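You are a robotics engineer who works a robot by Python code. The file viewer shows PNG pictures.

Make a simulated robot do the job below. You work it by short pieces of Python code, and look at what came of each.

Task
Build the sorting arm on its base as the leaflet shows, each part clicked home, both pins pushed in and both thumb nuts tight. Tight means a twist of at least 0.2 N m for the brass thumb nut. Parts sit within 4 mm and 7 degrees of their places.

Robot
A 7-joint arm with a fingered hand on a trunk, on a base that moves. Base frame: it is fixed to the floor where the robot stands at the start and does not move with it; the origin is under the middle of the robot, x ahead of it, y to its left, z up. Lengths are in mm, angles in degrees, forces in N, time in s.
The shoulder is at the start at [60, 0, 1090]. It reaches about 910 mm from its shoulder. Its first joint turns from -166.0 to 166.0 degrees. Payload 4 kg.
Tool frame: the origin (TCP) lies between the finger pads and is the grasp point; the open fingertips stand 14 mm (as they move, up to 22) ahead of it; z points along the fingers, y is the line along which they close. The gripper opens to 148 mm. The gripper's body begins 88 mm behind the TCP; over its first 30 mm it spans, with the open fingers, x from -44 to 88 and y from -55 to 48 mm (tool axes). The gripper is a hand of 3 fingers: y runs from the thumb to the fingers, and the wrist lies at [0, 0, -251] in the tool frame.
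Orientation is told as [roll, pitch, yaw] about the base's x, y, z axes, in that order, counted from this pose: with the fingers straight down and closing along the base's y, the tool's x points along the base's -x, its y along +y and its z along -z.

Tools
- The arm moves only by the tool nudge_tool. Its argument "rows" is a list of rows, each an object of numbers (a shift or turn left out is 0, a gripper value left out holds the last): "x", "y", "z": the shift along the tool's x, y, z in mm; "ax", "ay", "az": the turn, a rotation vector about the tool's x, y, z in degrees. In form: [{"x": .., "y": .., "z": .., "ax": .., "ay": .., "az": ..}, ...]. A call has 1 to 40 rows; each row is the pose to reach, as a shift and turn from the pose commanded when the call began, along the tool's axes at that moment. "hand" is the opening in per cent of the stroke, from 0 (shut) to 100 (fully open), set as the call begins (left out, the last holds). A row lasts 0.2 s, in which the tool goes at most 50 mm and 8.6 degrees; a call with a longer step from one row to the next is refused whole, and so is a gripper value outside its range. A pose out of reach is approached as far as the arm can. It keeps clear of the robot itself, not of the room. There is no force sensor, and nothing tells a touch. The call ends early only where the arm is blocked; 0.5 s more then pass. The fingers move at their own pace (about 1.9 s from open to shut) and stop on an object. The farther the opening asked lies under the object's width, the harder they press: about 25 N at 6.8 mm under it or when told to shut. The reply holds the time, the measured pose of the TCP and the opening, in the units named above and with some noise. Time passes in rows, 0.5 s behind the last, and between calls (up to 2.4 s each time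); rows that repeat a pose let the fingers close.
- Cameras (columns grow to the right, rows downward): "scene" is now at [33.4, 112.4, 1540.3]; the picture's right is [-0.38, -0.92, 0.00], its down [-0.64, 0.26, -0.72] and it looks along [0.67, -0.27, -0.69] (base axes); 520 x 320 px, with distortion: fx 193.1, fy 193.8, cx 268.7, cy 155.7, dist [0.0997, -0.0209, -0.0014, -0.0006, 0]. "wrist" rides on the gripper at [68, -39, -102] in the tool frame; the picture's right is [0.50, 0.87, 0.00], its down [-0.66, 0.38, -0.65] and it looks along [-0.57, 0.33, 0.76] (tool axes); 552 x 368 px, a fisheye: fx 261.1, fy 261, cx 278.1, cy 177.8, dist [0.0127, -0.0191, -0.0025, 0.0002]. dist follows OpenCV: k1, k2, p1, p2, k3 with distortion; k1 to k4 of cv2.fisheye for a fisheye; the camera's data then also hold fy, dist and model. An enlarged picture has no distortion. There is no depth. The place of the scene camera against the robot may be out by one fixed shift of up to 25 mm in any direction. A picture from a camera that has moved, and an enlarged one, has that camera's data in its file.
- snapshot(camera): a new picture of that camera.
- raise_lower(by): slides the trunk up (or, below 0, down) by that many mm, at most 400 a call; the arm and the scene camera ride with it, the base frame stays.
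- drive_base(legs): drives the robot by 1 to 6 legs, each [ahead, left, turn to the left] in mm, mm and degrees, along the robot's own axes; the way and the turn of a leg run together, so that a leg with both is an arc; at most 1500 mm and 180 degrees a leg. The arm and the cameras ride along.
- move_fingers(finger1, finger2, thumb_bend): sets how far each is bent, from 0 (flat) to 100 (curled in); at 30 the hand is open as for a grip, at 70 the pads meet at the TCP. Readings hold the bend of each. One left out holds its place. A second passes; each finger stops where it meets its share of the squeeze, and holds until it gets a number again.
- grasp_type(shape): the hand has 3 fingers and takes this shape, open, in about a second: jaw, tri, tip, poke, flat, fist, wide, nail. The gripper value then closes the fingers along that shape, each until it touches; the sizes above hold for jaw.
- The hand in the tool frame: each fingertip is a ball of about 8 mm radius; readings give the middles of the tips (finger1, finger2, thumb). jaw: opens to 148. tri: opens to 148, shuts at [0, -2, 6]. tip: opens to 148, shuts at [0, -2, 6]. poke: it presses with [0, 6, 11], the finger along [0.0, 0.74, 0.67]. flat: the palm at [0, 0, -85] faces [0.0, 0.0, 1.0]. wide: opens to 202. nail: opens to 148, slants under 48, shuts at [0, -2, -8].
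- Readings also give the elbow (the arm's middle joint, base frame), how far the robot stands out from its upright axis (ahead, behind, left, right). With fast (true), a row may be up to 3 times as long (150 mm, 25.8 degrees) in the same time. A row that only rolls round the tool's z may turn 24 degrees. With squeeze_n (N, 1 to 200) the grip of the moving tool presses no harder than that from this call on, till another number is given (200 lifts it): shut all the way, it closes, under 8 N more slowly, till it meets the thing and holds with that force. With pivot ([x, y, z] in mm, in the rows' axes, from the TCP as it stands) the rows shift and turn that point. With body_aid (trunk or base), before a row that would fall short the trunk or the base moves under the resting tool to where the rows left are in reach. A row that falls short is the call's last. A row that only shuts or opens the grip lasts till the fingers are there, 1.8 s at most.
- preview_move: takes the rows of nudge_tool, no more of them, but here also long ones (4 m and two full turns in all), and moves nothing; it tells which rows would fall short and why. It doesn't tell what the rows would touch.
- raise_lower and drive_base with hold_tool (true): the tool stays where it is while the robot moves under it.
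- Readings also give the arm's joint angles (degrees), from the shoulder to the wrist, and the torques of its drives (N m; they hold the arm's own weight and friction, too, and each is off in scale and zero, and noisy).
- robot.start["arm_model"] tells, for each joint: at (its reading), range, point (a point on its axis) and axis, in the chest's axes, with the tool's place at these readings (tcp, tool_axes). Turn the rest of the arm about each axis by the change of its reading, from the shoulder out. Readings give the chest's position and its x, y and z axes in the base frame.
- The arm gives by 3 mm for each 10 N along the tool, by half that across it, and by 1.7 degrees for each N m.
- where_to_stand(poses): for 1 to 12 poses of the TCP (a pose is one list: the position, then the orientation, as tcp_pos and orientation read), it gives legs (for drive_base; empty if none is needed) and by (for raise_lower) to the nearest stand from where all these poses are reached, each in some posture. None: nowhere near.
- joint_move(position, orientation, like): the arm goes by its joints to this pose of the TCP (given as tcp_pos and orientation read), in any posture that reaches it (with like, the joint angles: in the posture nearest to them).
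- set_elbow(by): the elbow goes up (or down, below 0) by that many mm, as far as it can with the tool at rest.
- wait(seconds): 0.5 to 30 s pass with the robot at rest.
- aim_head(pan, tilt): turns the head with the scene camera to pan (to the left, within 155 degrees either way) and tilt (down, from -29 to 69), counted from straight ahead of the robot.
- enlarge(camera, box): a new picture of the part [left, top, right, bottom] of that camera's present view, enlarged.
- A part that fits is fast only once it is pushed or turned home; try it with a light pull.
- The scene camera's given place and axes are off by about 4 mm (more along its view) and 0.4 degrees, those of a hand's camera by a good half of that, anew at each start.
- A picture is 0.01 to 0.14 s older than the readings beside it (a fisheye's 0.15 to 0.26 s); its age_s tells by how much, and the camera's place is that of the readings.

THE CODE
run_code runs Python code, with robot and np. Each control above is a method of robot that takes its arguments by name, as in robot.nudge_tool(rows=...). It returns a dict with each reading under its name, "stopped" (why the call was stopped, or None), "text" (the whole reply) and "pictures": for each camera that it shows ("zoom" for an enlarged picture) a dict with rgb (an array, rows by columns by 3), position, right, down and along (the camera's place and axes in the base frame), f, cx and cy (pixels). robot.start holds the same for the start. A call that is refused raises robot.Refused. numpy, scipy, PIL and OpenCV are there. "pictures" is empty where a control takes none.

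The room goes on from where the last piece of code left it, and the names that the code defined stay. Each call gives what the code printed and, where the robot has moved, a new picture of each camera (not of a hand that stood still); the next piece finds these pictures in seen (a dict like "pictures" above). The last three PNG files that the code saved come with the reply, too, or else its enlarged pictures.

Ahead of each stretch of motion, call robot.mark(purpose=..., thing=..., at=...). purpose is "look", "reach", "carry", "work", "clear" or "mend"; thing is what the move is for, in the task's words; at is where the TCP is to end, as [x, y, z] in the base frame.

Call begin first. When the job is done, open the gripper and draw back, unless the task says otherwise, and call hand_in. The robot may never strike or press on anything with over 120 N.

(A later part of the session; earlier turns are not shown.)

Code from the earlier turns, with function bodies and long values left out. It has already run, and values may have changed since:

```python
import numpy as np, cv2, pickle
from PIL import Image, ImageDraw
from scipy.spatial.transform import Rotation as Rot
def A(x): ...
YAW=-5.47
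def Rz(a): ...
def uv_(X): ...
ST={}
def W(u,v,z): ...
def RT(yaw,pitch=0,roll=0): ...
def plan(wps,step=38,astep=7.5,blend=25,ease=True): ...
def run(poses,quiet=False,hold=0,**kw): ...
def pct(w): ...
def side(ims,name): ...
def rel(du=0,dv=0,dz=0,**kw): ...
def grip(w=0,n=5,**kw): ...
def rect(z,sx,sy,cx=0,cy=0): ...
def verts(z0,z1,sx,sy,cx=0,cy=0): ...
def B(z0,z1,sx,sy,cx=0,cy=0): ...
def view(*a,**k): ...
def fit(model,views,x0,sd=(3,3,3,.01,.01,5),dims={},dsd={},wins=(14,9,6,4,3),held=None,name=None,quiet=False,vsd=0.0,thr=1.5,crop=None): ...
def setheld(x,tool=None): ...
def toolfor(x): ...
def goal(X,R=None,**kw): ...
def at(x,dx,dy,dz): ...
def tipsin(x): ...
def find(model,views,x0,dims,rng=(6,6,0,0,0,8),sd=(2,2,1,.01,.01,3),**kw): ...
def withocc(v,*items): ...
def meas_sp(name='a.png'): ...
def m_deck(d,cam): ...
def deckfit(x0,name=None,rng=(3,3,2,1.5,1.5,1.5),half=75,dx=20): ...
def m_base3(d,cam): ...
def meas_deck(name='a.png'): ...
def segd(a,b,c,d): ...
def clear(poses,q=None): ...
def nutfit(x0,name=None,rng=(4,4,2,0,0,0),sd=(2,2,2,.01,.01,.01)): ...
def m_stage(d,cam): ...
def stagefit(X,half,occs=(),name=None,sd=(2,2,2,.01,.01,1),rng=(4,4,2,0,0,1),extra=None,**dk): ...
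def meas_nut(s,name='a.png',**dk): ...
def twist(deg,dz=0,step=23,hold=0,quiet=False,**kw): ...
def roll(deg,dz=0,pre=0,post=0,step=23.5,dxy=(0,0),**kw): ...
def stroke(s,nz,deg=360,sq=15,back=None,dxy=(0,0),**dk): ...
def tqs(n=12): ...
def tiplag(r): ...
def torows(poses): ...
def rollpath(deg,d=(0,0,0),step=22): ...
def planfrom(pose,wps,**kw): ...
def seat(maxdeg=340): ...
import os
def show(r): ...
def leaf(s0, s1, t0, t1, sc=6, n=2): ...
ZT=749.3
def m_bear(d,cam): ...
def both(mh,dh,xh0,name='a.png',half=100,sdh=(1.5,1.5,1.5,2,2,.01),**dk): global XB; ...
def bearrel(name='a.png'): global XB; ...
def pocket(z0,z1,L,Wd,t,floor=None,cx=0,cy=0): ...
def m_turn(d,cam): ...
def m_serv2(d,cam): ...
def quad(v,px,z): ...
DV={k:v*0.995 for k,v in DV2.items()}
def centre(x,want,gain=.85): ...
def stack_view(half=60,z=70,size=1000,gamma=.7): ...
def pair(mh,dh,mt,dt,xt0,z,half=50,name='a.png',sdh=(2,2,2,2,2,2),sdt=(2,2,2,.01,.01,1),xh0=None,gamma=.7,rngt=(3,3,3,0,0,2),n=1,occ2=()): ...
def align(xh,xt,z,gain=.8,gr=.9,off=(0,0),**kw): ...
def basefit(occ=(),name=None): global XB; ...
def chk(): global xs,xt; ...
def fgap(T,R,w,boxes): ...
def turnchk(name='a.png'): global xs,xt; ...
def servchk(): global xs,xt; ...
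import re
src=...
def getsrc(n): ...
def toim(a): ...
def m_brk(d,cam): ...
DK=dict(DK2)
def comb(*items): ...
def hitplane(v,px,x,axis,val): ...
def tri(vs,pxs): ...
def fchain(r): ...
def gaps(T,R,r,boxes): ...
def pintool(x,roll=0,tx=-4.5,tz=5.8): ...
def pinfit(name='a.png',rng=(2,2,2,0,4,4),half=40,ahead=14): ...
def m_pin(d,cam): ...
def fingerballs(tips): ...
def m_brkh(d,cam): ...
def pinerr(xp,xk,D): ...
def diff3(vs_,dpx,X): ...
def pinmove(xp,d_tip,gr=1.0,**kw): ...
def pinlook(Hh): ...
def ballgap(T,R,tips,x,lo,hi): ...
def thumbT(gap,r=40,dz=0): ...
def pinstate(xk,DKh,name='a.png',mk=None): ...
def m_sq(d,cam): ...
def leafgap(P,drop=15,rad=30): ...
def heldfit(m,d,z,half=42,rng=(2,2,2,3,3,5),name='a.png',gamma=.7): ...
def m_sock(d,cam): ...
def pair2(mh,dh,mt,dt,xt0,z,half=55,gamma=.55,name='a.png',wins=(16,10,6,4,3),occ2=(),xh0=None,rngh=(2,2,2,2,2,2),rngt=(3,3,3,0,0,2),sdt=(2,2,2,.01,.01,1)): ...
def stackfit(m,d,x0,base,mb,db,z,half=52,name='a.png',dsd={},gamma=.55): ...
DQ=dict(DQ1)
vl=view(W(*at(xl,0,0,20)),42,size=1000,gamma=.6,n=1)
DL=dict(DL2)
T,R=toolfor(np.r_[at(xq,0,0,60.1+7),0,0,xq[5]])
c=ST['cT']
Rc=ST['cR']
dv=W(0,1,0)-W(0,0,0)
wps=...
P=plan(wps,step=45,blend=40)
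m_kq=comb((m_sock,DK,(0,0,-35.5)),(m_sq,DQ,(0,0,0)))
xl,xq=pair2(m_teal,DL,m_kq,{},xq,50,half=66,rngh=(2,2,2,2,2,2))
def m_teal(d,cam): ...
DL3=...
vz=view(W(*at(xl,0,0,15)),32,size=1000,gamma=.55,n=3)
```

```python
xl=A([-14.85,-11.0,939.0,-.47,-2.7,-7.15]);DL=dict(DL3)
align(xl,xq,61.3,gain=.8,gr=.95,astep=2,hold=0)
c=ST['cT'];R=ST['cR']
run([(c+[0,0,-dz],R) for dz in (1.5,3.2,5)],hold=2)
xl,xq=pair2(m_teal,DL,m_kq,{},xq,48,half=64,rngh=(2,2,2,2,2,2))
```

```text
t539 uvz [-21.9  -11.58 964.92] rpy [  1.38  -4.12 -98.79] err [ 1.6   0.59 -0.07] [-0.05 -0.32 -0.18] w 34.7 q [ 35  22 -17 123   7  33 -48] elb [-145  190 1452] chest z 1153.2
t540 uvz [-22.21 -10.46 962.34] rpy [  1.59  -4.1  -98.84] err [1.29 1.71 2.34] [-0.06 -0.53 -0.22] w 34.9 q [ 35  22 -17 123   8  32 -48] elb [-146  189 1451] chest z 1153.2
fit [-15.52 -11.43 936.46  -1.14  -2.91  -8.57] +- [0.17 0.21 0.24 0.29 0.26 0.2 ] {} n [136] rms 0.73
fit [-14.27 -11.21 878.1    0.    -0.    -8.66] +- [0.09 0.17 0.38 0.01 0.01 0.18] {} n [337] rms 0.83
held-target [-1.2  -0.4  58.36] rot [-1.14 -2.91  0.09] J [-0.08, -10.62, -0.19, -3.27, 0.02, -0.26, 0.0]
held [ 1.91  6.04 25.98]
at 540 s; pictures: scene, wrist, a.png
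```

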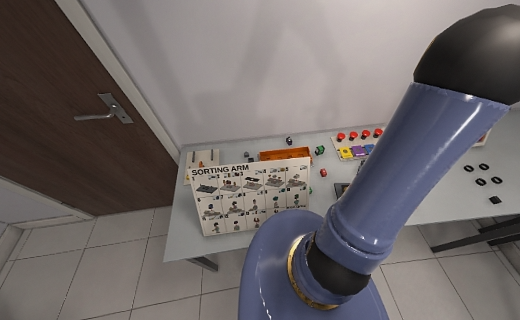

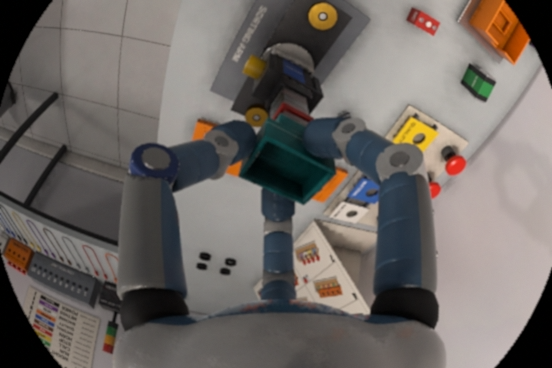

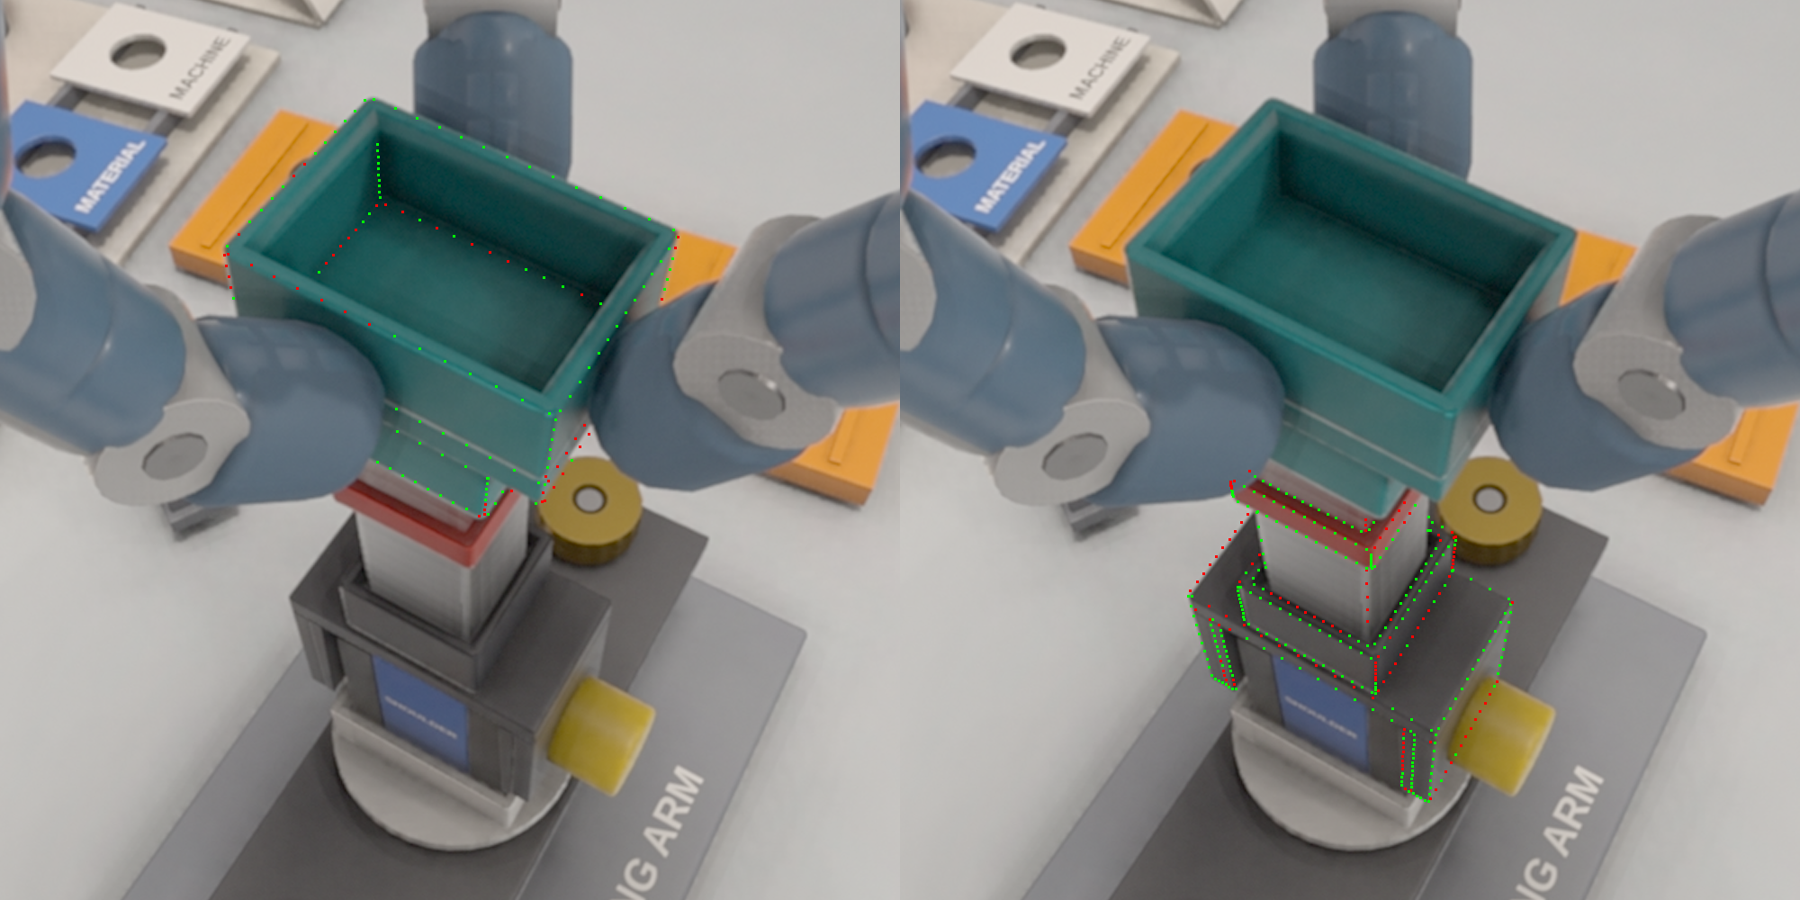

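```python
BX=Rz(YAW)@Rz(xq[5])
c=ST['cT'];R=ST['cR']
run([(c+BX@A(d),R) for d in [(.3,0,1.5),(1.3,.2,1.5),(1.3,.2,0),(1.3,.2,-1.5)]],hold=2)
xl,xq=pair2(m_teal,DL,m_kq,{},xq,48,half=64,rngh=(2,2,2,3,3,2))
```

```text
t542 uvz [-21.09 -11.64 959.28] rpy [  1.37  -4.02 -98.81] err [1.1  0.52 0.79] [ 0.05 -0.33 -0.2 ] w 33.7 q [ 35  22 -17 123   8  32 -48] elb [-140  190 1450] chest z 1153.2
fit [-14.43 -12.71 932.58  -0.97  -1.84  -8.31] +- [0.18 0.22 0.25 0.29 0.29 0.21] {} n [137] rms 0.77
fit [-15.09 -11.97 877.7    0.    -0.    -8.46] +- [0.08 0.16 0.35 0.01 0.01 0.18] {} n [346] rms 0.78
held-target [ 0.76 -0.64 54.89] rot [-0.98 -1.83  0.16] J [-0.5, -12.39, -0.32, -4.23, -0.02, -0.09, 0.03]
held [ 1.84  6.1  26.79]
at 542 s; pictures: scene, wrist, a.png
```

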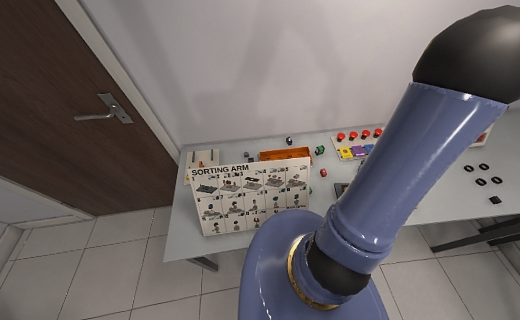

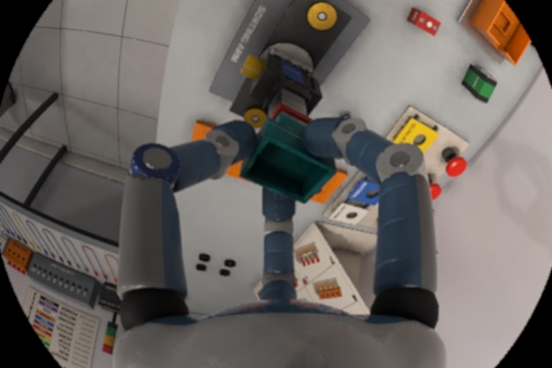

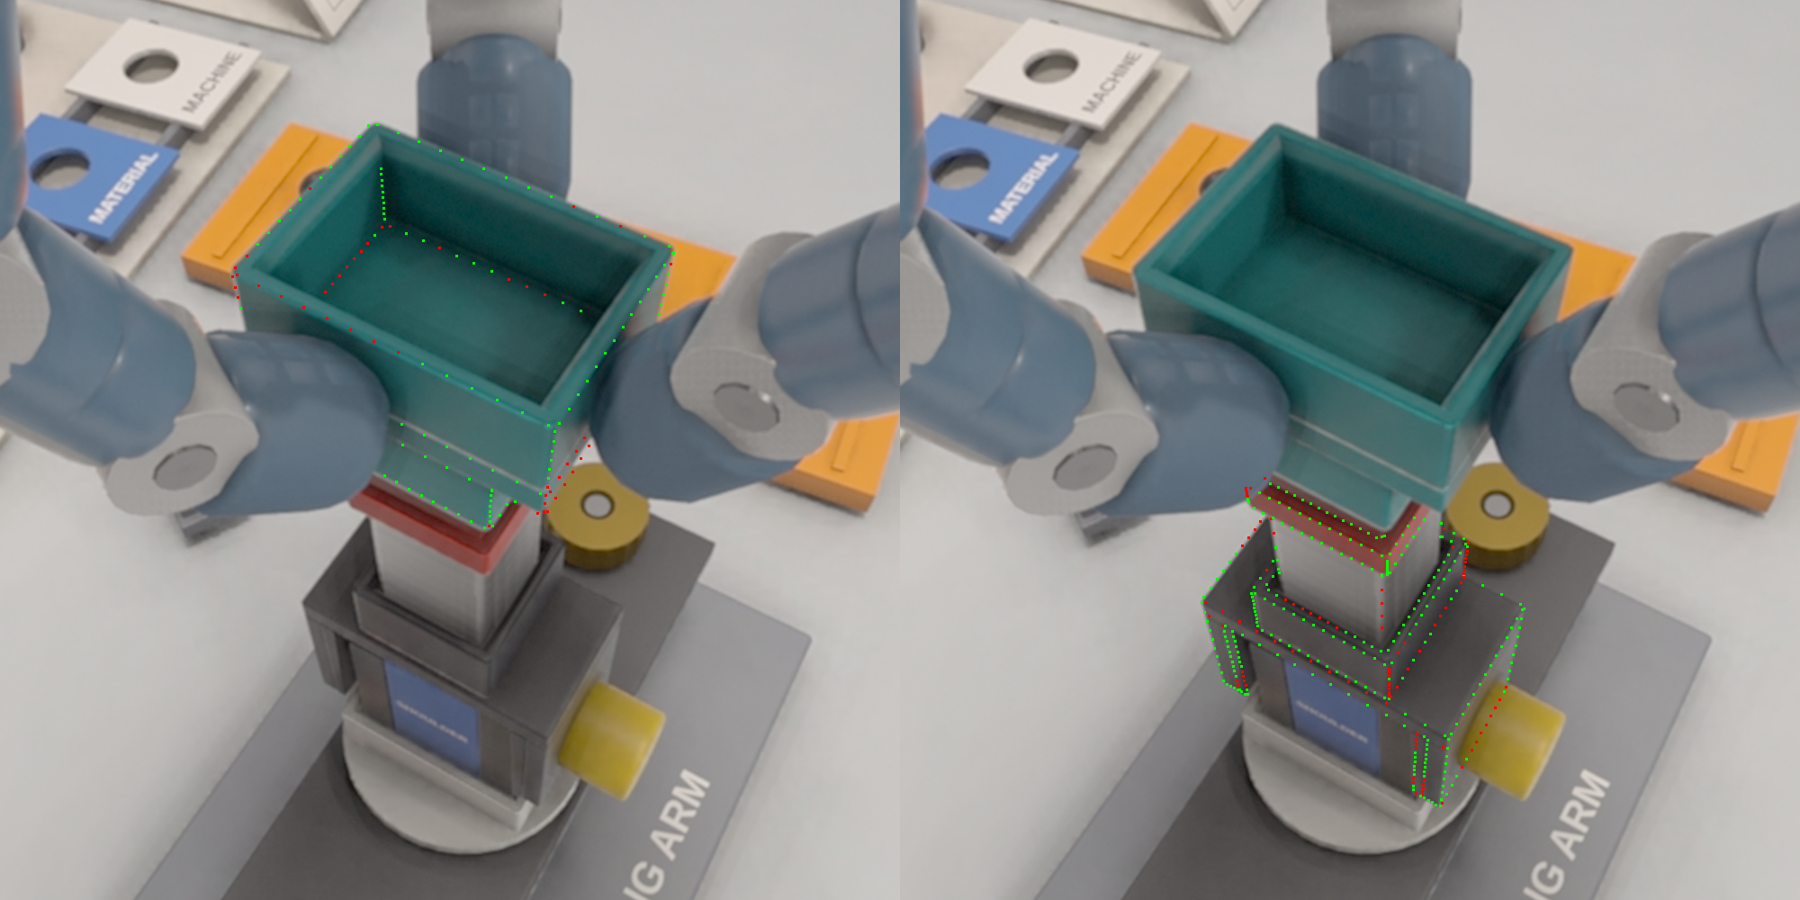

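```python
robot.mark(purpose='work',thing='teal holder',at=list(ST['T']-[0,0,9]))
M=Rot.from_rotvec(BX@np.radians([.6,1.3,0])).as_matrix();O=W(*xl[:3])
c=ST['cT']+(M@(ST['T']-O)-(ST['T']-O))+BX@A([-.4,.3,0]);R=M@ST['cR']
run([(c+[0,0,-dz],R) for dz in (2.5,5,7.5,9.5,11.5,13.5)],hold=2,squeeze_n=15)
xl,xq,_=stackfit(m_teal,DL,np.r_[at(xq,0,0,46),0,0,xq[5]],xq,m_kq,{},42,half=62)
print(ST['r']['fingertips'],tipsin(xl))
```

```text
t543 uvz [-7.05  1.61 16.25] rpy [  0.04  -3.71 -98.71] err [0.5  1.06 3.7 ] [-0.23 -0.26 -0.2 ] w 34.4 q [ 35  24 -16 122   8  32 -47] elb [-120  195  512] chest z 1153.3
Traceback (most recent call last):
  File "code305", line 5, in <module>
    xl,xq,_=stackfit(m_teal,DL,np.r_[at(xq,0,0,46),0,0,xq[5]],xq,m_kq,{},42,half=62)
            ~~~~~~~~^^^^^^^^^^^^^^^^^^^^^^^^^^^^^^^^^^^^^^^^^^^^^^^^^^^^^^^^^^^^^^^^
  File "code291", line 7, in stackfit
    b=view(W(*at(base,0,0,z)),half,size=1000,gamma=gamma,n=2)
Refused: -33 is not a number from 0 to 368
at 543 s; pictures: scene, wrist
```

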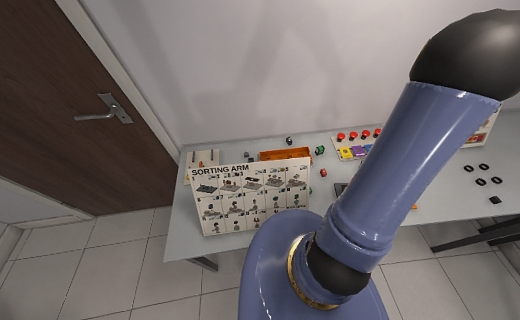

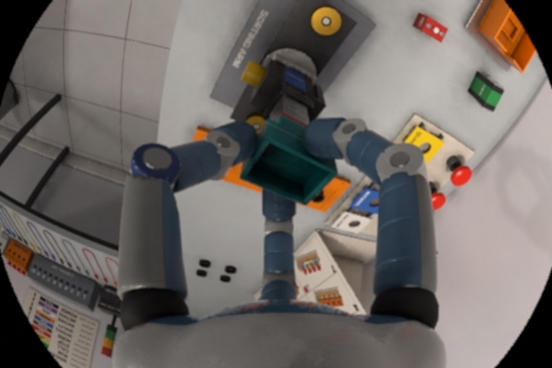

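```python
print(getsrc('W'),getsrc('uv_'),O)
O=O-Rz(YAW)@xl[:3];print(O,uv_(ST['T']),[l for l in src.splitlines() if re.match(r'.*\bO=',l)][:3])
xl,xq,_=stackfit(m_teal,DL,np.r_[at(xq,0,0,46),0,0,xq[5]],xq,m_kq,{},42,half=62)
print(ST['r']['fingertips'],tipsin(xl))
```

```text
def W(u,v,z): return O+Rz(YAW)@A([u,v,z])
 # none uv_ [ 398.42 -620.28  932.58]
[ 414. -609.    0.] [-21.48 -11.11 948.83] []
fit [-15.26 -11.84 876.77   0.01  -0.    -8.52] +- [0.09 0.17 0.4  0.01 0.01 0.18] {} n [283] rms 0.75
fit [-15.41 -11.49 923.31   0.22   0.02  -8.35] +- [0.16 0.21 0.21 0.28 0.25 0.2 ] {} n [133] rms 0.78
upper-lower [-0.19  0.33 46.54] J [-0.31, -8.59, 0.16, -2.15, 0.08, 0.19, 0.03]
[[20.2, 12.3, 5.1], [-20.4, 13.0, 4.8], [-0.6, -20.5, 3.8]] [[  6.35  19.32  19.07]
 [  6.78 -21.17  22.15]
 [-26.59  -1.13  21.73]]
at 543 s; pictures: a.png
```

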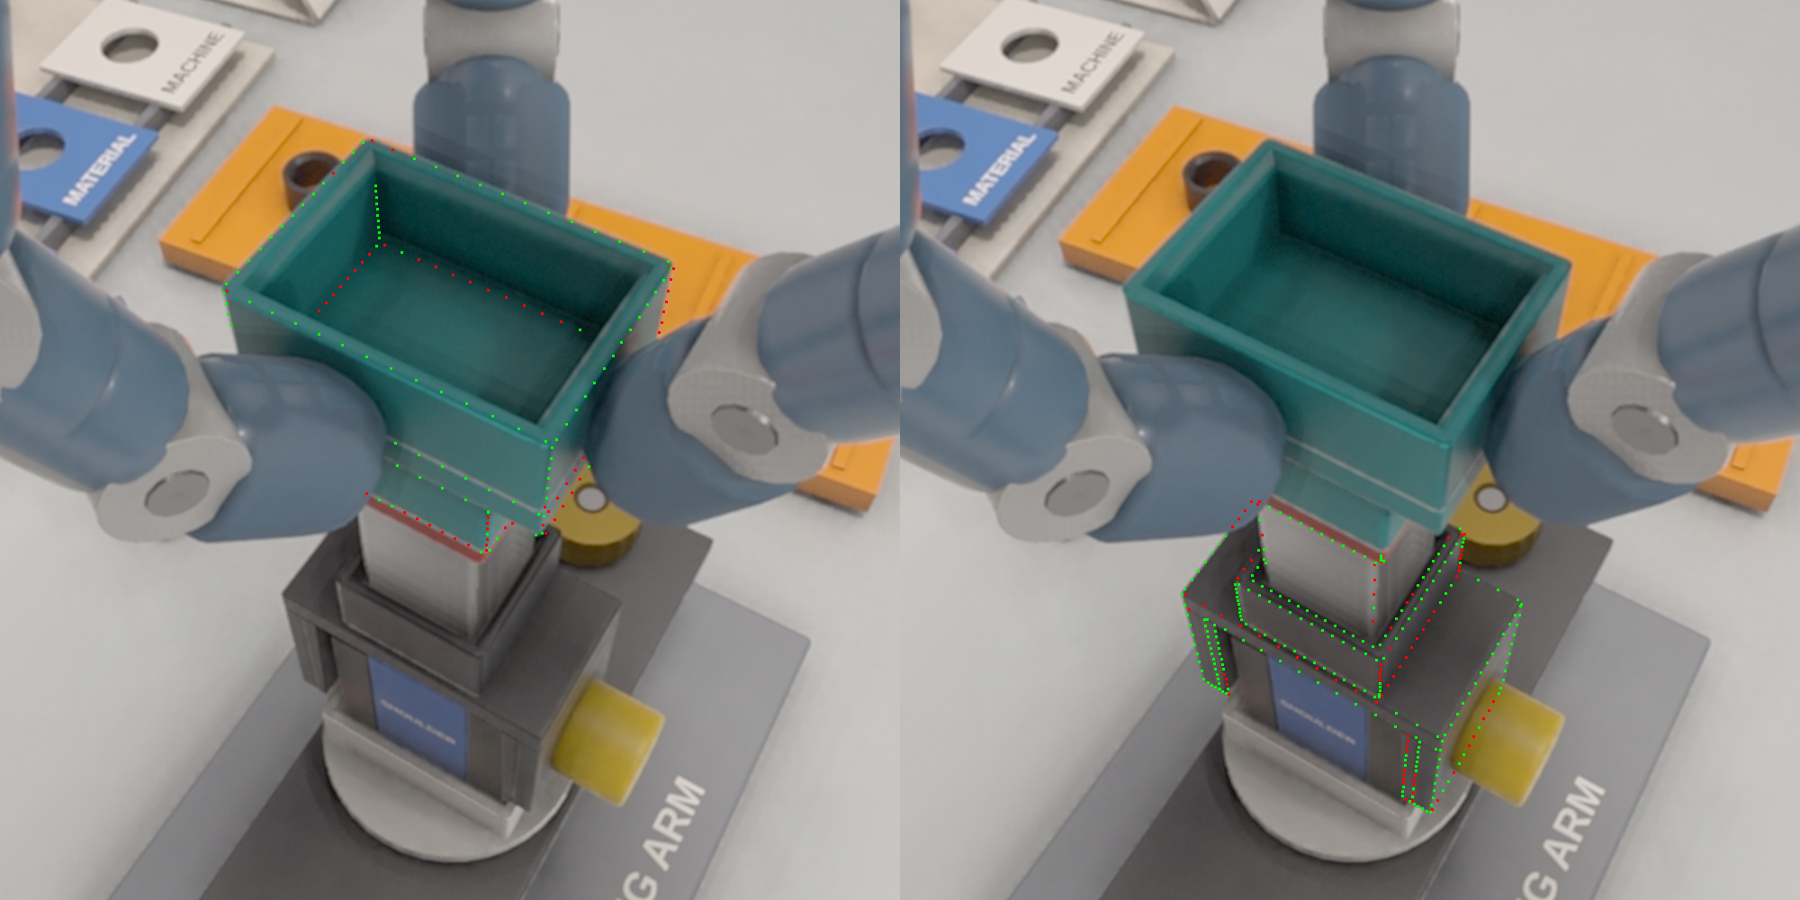

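```python
rel(0,0,-2,hold=1);print(ST['r']['joint torques'])
rel(0,0,9.3,step=3.2,hold=2)
xl,xq,_=stackfit(m_teal,DL,xl,xq,m_kq,{},42,half=62)
print(ST['r']['fingertips'],tipsin(xl));Image.new('RGB',(8,8)).save('a.png')
```

```text
t544 uvz [-20.94 -11.76 946.85] rpy [  0.09  -3.69 -98.73] err [1.04 0.41 3.71] [-0.22 -0.31 -0.22] w 34.9 q [ 35  25 -16 122   8  32 -47] elb [-131  182 1443] chest z 1153.3
[0.18, -6.57, 0.48, -0.82, 0.15, 0.08, -0.01]
t545 uvz [-20.17 -12.02 949.31] rpy [ -0.31  -3.56 -98.73] err [ 1.81  0.15 -3.13] [-0.04  0.07 -0.24] w 34.7 q [ 34  24 -17 122   7  33 -47] elb [-134  183 1439] chest z 1153.1
fit [-14.35 -12.47 875.93   0.01  -0.    -8.47] +- [0.09 0.17 0.43 0.01 0.01 0.19] {} n [271] rms 0.79
fit [-13.88 -12.46 922.11   0.33   0.    -8.3 ] +- [0.15 0.22 0.22 0.3  0.25 0.21] {} n [135] rms 0.9
upper-lower [ 0.47  0.08 46.18] J [-0.27, -14.84, -0.73, -5.73, -0.02, -0.2, 0.03]
[[19.2, 13.1, 5.1], [-21.5, 14.0, 5.9], [-0.7, -21.2, 5.6]] [[  6.91  18.39  20.74]
 [  7.5  -22.27  22.7 ]
 [-27.54  -1.22  21.75]]
at 545 s; pictures: scene, wrist, a.png
```

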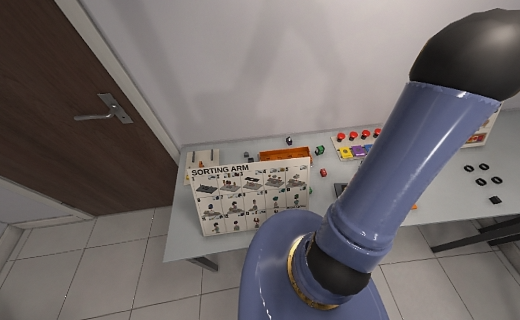

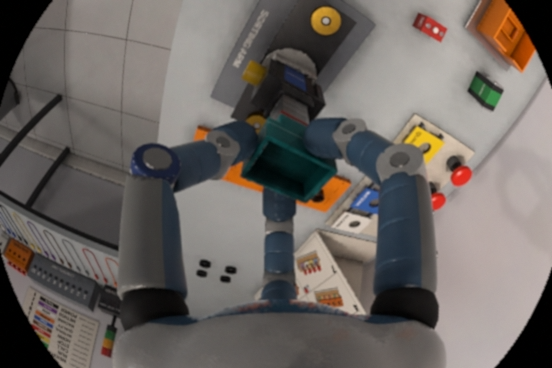

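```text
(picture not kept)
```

```python
sg=view(W(244,90,775),60,cam='scene',size=900,gamma=.7,n=3)
xg,_=find(m_serv2,[sg],[244,82,ZT,0,0,-78],DV,rng=(8,8,0,0,0,6),sd=(3,3,.01,.01,.01,3),name='a.png')
```

```text
fit [242.24  82.7  749.3    0.    -0.   -77.45] +- [1.44 1.38 0.01 0.01 0.01 0.22] {} n [231] rms 0.64 voff [-0.02 -0.01  0.  ]
at 545 s; pictures: a.png
```

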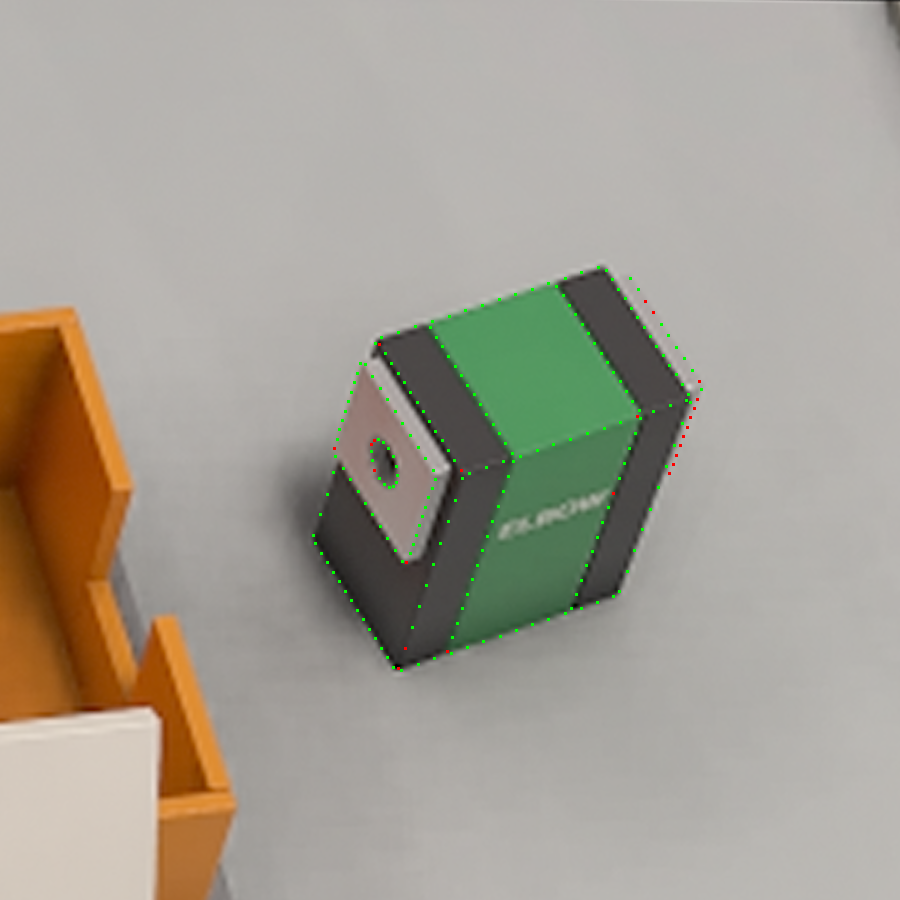

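```python
xg[5]+=180
robot.mark(purpose='clear',thing='teal holder',at=list(ST['T']+[0,0,35]))
c=ST['cT'].copy()
run([(c+[0,0,-3],ST['cR'])],quiet=True)
run([(c+[0,0,-3],ST['cR'])]*3,hand=pct(56))
print(ST['r']['fingertips'])
vl=view(W(*at(xl,0,0,5)),55,size=1000,gamma=.55,n=2)
xq,_=find(m_kq,[withocc(vl,(xl,m_teal,DL))],xq,{},rng=(2,2,2,0,0,2),sd=(2,2,2,.01,.01,1))
xl,DL4=find(m_teal,[vl],np.r_[at(xq,0,0,46.5),0,0,xq[5]],DL,rng=(.3,.3,0,0,0,1),sd=(.3,.3,.01,.3,.3,1),dsd=dict(L=.5,W=.5,H=1,z0=1,z1=1,tw=.3,S=.3),name='b.png')
Tg=W(*at(xg,-6.4,0,39));Rg=RT(252.55)
robot.mark(purpose='reach',thing='green elbow servo',at=list(Tg))
c=ST['cT'];wps=[(c+[0,0,32],ST['cR']),(W(60,15,985),RT(258)),(W(215,68,900),Rg),(Tg+[0,0,42],Rg)]
P=plan(wps,step=42,blend=30);clear(P)
run(P[:3],quiet=True);run(P[3:],hand=pct(42),hold=2)
vg=view(W(*at(xg,0,0,25)),42,size=1000,gamma=.6,n=1)
xg,_=find(m_serv2,[vg],xg,DV,rng=(4,4,2,0,0,2),sd=(3,3,3,.01,.01,3),name='c.png')
side([Image.open('b.png').resize((900,900)),Image.open('c.png').resize((900,900))],'a.png');os.remove('b.png');os.remove('c.png')
```

```text
t548 uvz [-19.75 -12.22 950.08] rpy [ -0.25  -3.59 -98.67] err [ 2.23 -0.05  0.65] [-0.07  0.01 -0.18] w 55.6 q [ 34  24 -17 122   7  33 -47] elb [-131  182 1447] chest z 1153.2
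[[31.2, 17.3, 5.7], [-30.5, 17.9, 6.0], [0.8, -36.6, 6.6]]
fit [-14.33 -13.12 877.12   0.01  -0.    -8.47] +- [0.08 0.15 0.37 0.01 0.01 0.17] {} n [268] rms 0.78
fit [-14.04 -13.33 923.62   0.06  -0.1   -8.1 ] +- [0.09 0.13 0.01 0.24 0.18 0.15] {'L': 42.16, 'W': 29.96, 'H': 31.28, 'z0': 13.68, 'z1': 17.54, 'tw': 3.23, 'S': 26.27} n [196] rms 0.67
gaps {'fore': 160, 'upper': 207, 'hand': 156, 'fing': 140, 'cam': 91} q end [ 15.  60. -12.  78.  15.  44. -15.]
t551 uvz [245.37  76.43 829.56] rpy [   0.34    0.23 -107.19] err [ 1.74 -0.02 -0.74] [ 0.12 -0.4   0.26] w 40.6 q [ 16  60 -11  78  14  44 -14] elb [  27  196 1291] chest z 1153.2
fit [241.87  80.14 748.05   0.    -0.   102.53] +- [0.04 0.1  0.19 0.01 0.01 0.11] {} n [190] rms 0.79
at 551 s; pictures: scene, wrist, a.png
```

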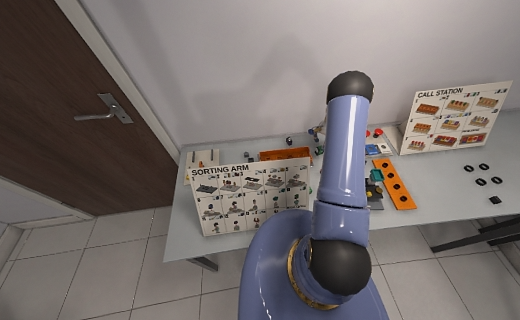

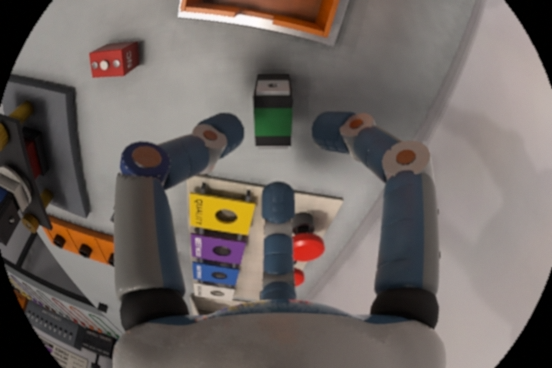

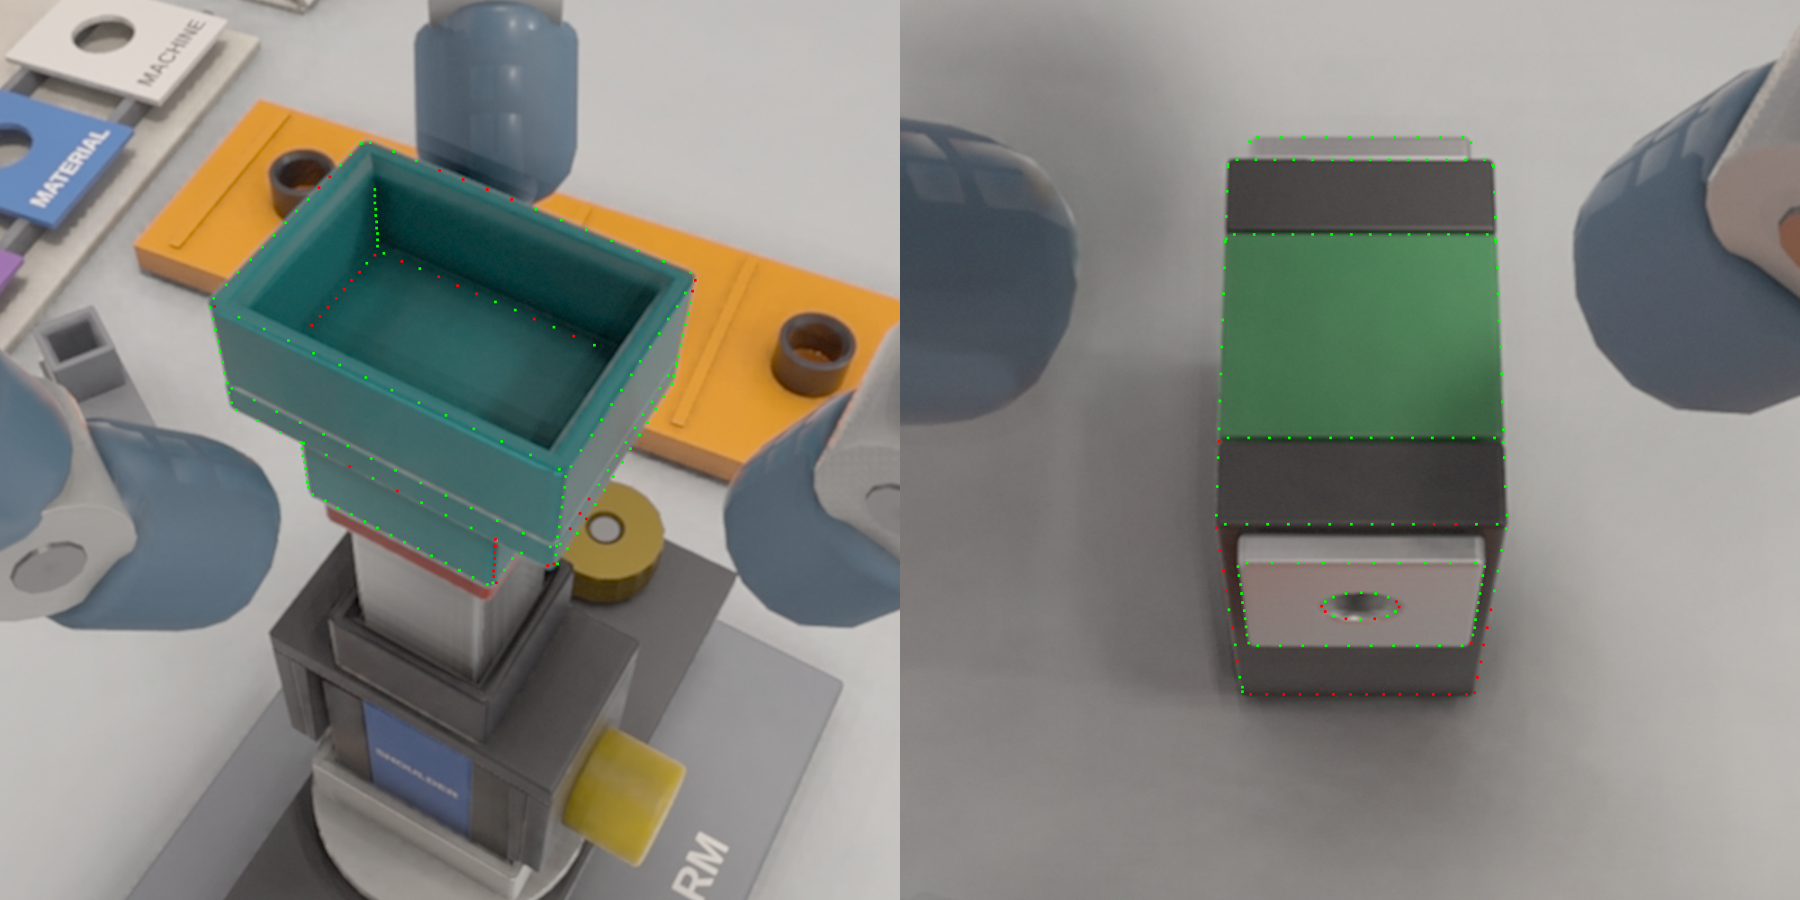

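```python
DL=dict(DL4)
goal(at(xg,-6.4,0,39),step=21,hold=2)
vg=view(W(*at(xg,0,0,25)),42,size=1000,gamma=.6,n=1)
xg,_=find(m_serv2,[vg],xg,DV,rng=(3,3,3,0,0,2),sd=(3,3,3,.01,.01,3),name='a.png')
print(tipsin(xg));dg=centre(xg,(-6.4,0,39),gain=.8);print(dg)
```

```text
t552 uvz [242.71  73.84 787.48] rpy [   0.29    0.19 -107.1 ] err [ 1.19 -0.08 -0.31] [ 0.09 -0.33  0.35] w 40.6 q [ 17  65 -10  76  14  40 -15] elb [  34  189 1262] chest z 1153.2
fit [241.58  80.2  747.97   0.    -0.   102.61] +- [0.04 0.09 0.14 0.01 0.01 0.12] {} n [182] rms 0.84
[[  8.66 -23.91  33.25]
 [-34.61  -0.26  34.  ]
 [  7.56  25.42  33.56]]
tcp in part [-6.45  0.29 39.5 ]
[ 0.22  0.09 -0.5 ]
at 552 s; pictures: scene, wrist, a.png
```

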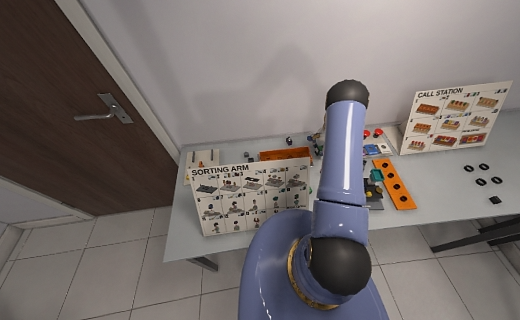

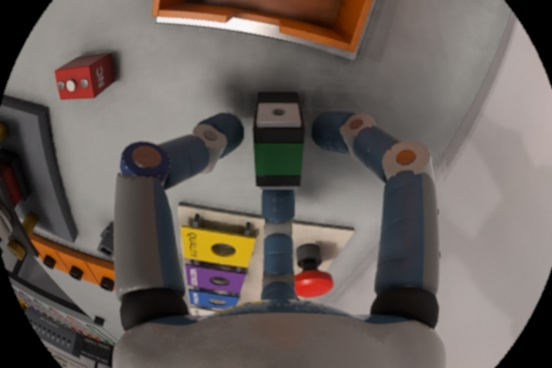

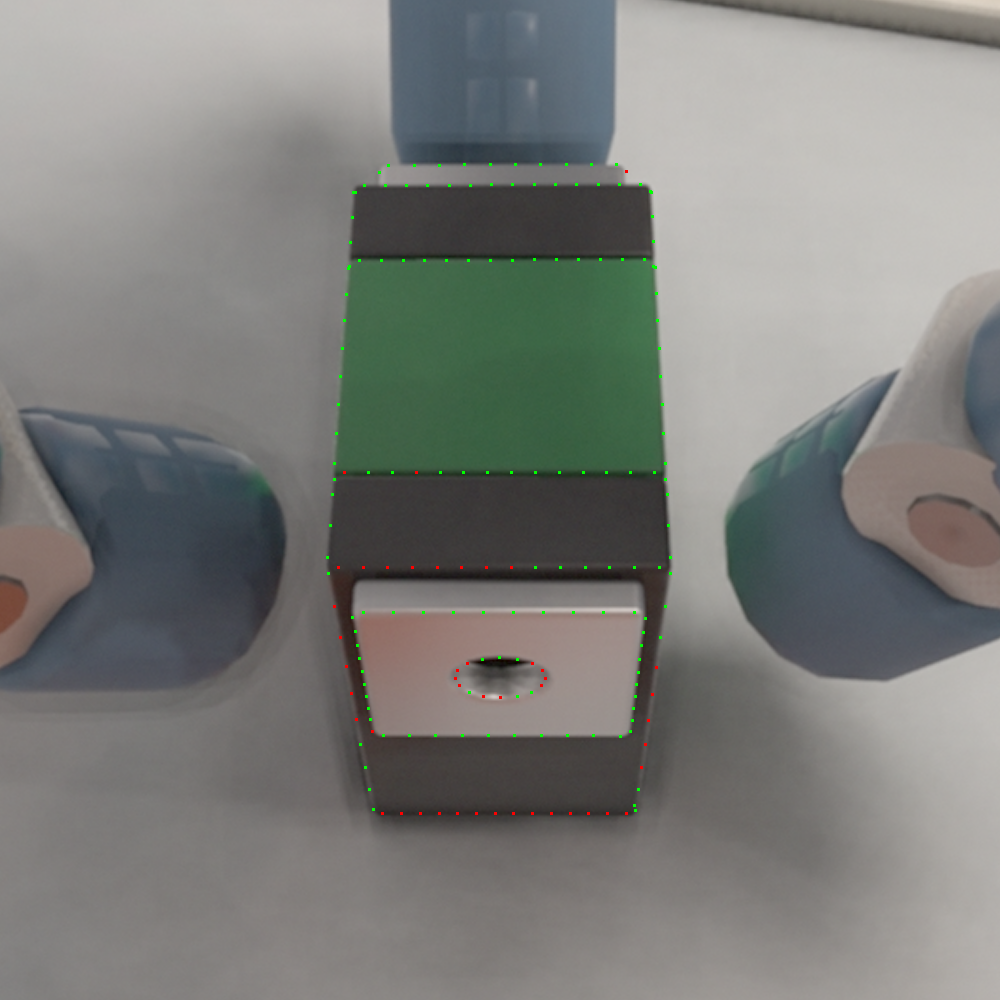

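```python
grip(15,n=5,squeeze_n=15)
setheld(xg)
xg1=heldfit(m_serv2,DV,25,rng=(2,2,3,4,4,4),gamma=.6)
```

```text
t554 uvz [242.83  73.8  787.52] rpy [   0.31    0.17 -107.1 ] err [ 1.32 -0.12 -0.27] [ 0.07 -0.35  0.35] w 26.8 q [ 17  65 -10  76  14  40 -15] elb [  34  189 1262] chest z 1153.2
   tips [[16.7, 11.2, 5.3], [-15.9, 8.9, 4.9], [-0.1, -19.1, 5.2]] [64.0, 65.0, 63.0]
held [ 5.63 -3.29 39.54]
fit [241.32  81.79 749.77   1.77   1.1  101.57] +- [0.16 0.17 0.15 0.16 0.22 0.15] {} n [176] rms 0.86
[[2.3, -17.3, 32.7], [-25.2, 0.3, 33.7], [2.0, 17.3, 32.2]] [[16.7, 11.2, 5.3], [-15.9, 8.9, 4.9], [-0.1, -19.1, 5.2]]
held [ 7.07 -4.   37.75]
at 554 s; pictures: scene, wrist, a.png
```

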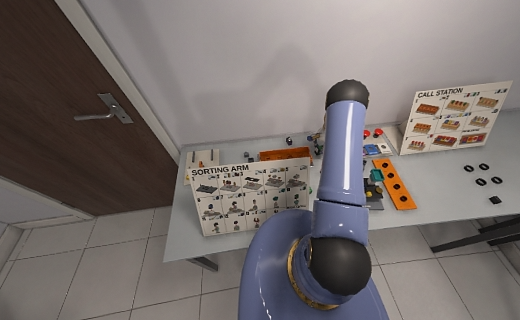

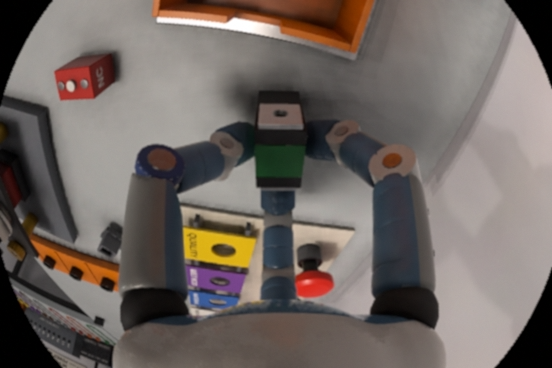

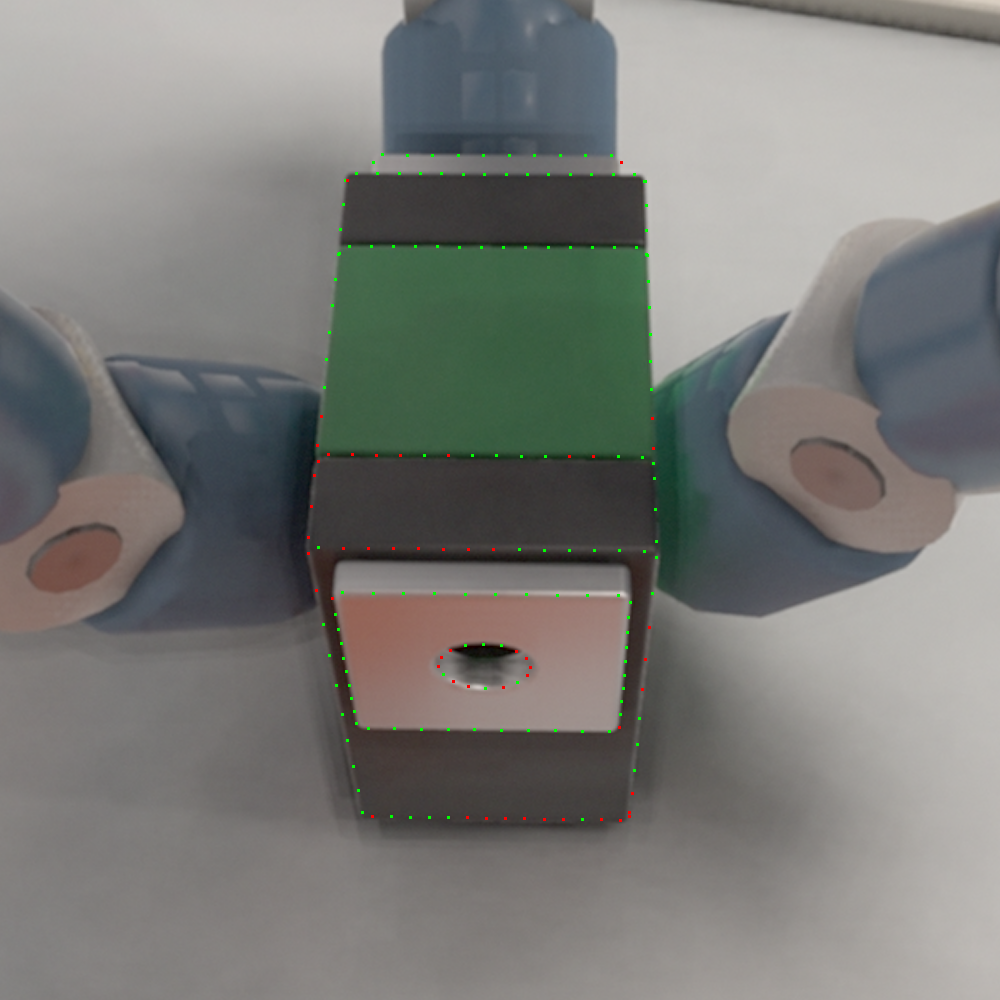

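```python
T,R=toolfor(np.r_[at(xl,0,0,31.3+7),0,0,-8.4]);print(uv_(T))
robot.mark(purpose='carry',thing='green elbow servo',at=list(T-[0,0,20]))
c=ST['cT']
wps=[(c+[0,0,50],ST['cR']),(W(150,40,965),RT(205)),(W(60,5,1022),RT(165)),(T+[0,0,18],R),(T,R)]
P=plan(wps,step=40,astep=8,blend=30);clear(P)
run(P,hold=2)
m_kql=comb((m_sock,DK,(0,0,-82)),(m_sq,DQ,(0,0,-46.5)),(m_teal,DL,(0,0,0)))
xg,xl=pair2(m_serv2,DV,m_kql,{},xl,32,half=62,rngh=(2,2,2,3,3,3))
print(tipsin(xg))
```

```text
[-20.72 -11.75 999.92]
gaps {'fore': 146, 'upper': 194, 'hand': 165, 'fing': 146, 'cam': 144} q end [  9.  26. -48. 117.  23.  47.  57.]
t558 uvz [-18.7  -11.47 998.45] rpy [  1.68  -1.05 143.01] err [ 2.02  0.28 -1.47] [ 0.07 -0.24  0.08] w 26.9 q [ 10  26 -46 117  22  47  57] elb [-106  232 1446] chest z 1153.2
fit [-10.32 -13.23 960.78  -0.92  -0.55  -7.09] +- [0.13 0.15 0.15 0.22 0.13 0.17] {} n [187] rms 0.76
fit [-12.44 -13.73 923.85   0.06  -0.1   -8.78] +- [0.17 0.09 0.52 0.01 0.01 0.29] {} n [214] rms 0.84
held-target [ 2.02  0.82 36.93] rot [-0.98 -0.45  1.69] J [-0.62, -11.85, -2.29, -4.98, -0.06, 0.0, 0.05]
held [ 8.44 -4.74 37.4 ]
[[  2.86 -16.98  32.93]
 [-25.28   1.48  33.68]
 [  1.68  17.57  32.13]]
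at 558 s; pictures: scene, wrist, a.png
```

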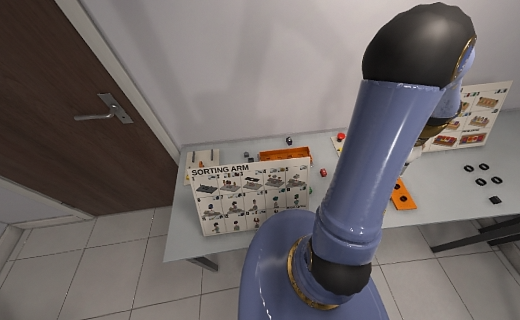

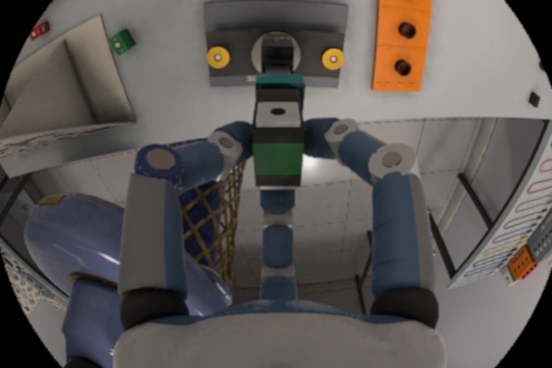

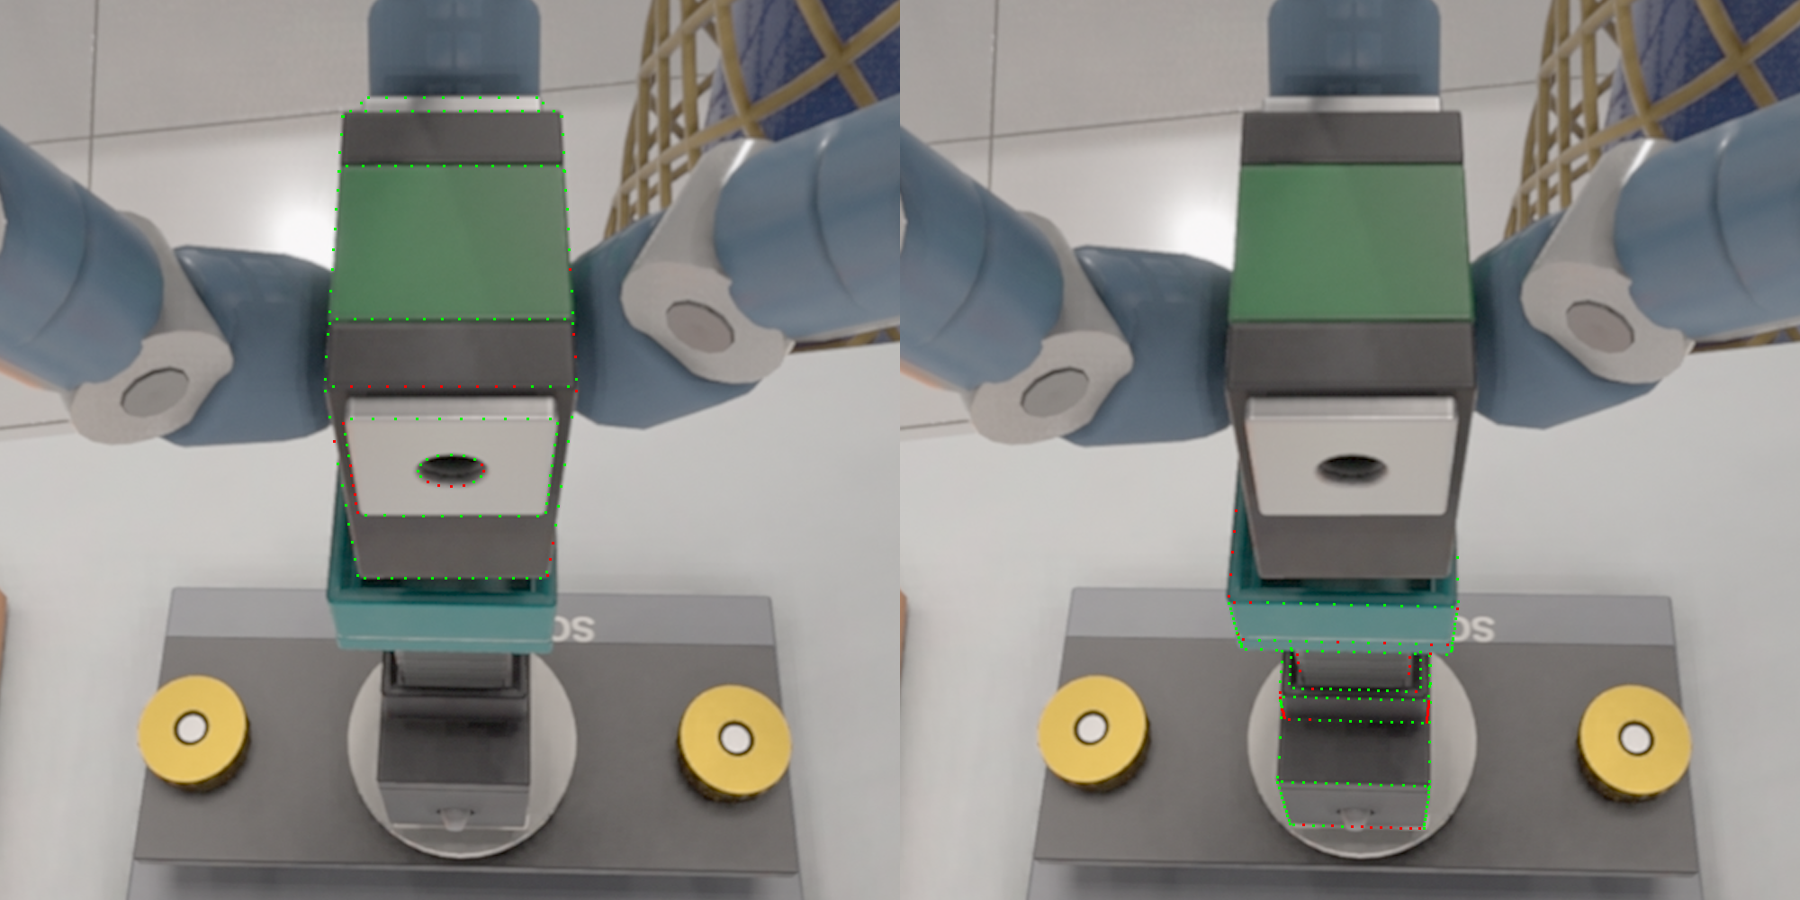

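```python
xl[3:5]=0
align(xg,xl,33.3,gain=.8,gr=.9,astep=2)
xg,xl=pair2(m_serv2,DV,m_kql,{},xl,28,half=58,rngh=(2,2,2,2,2,2))
print(tipsin(xg))
```

```text
t559 uvz [-21.39 -11.4  995.28] rpy [  1.61  -1.68 141.51] err [ 0.67  1.08 -1.1 ] [-0.33 -0.26  0.1 ] w 26.5 q [ 11  27 -46 117  23  48  58] elb [-105  232 1443] chest z 1153.2
fit [-13.33 -12.92 957.51  -0.37   0.    -8.58] +- [0.13 0.16 0.14 0.22 0.12 0.16] {} n [190] rms 0.83
fit [-13.55 -13.7  925.35   0.     0.    -8.49] +- [0.15 0.08 0.43 0.01 0.01 0.26] {} n [216] rms 0.82
held-target [ 0.1   0.8  32.16] rot [-0.37 -0.   -0.09] J [-0.47, -11.92, -2.1, -4.51, 0.0, -0.02, 0.03]
held [ 8.36 -4.88 37.42]
[[  2.81 -17.09  32.99]
 [-25.33   1.38  33.66]
 [  1.64  17.47  32.12]]
at 559 s; pictures: scene, wrist, a.png
```

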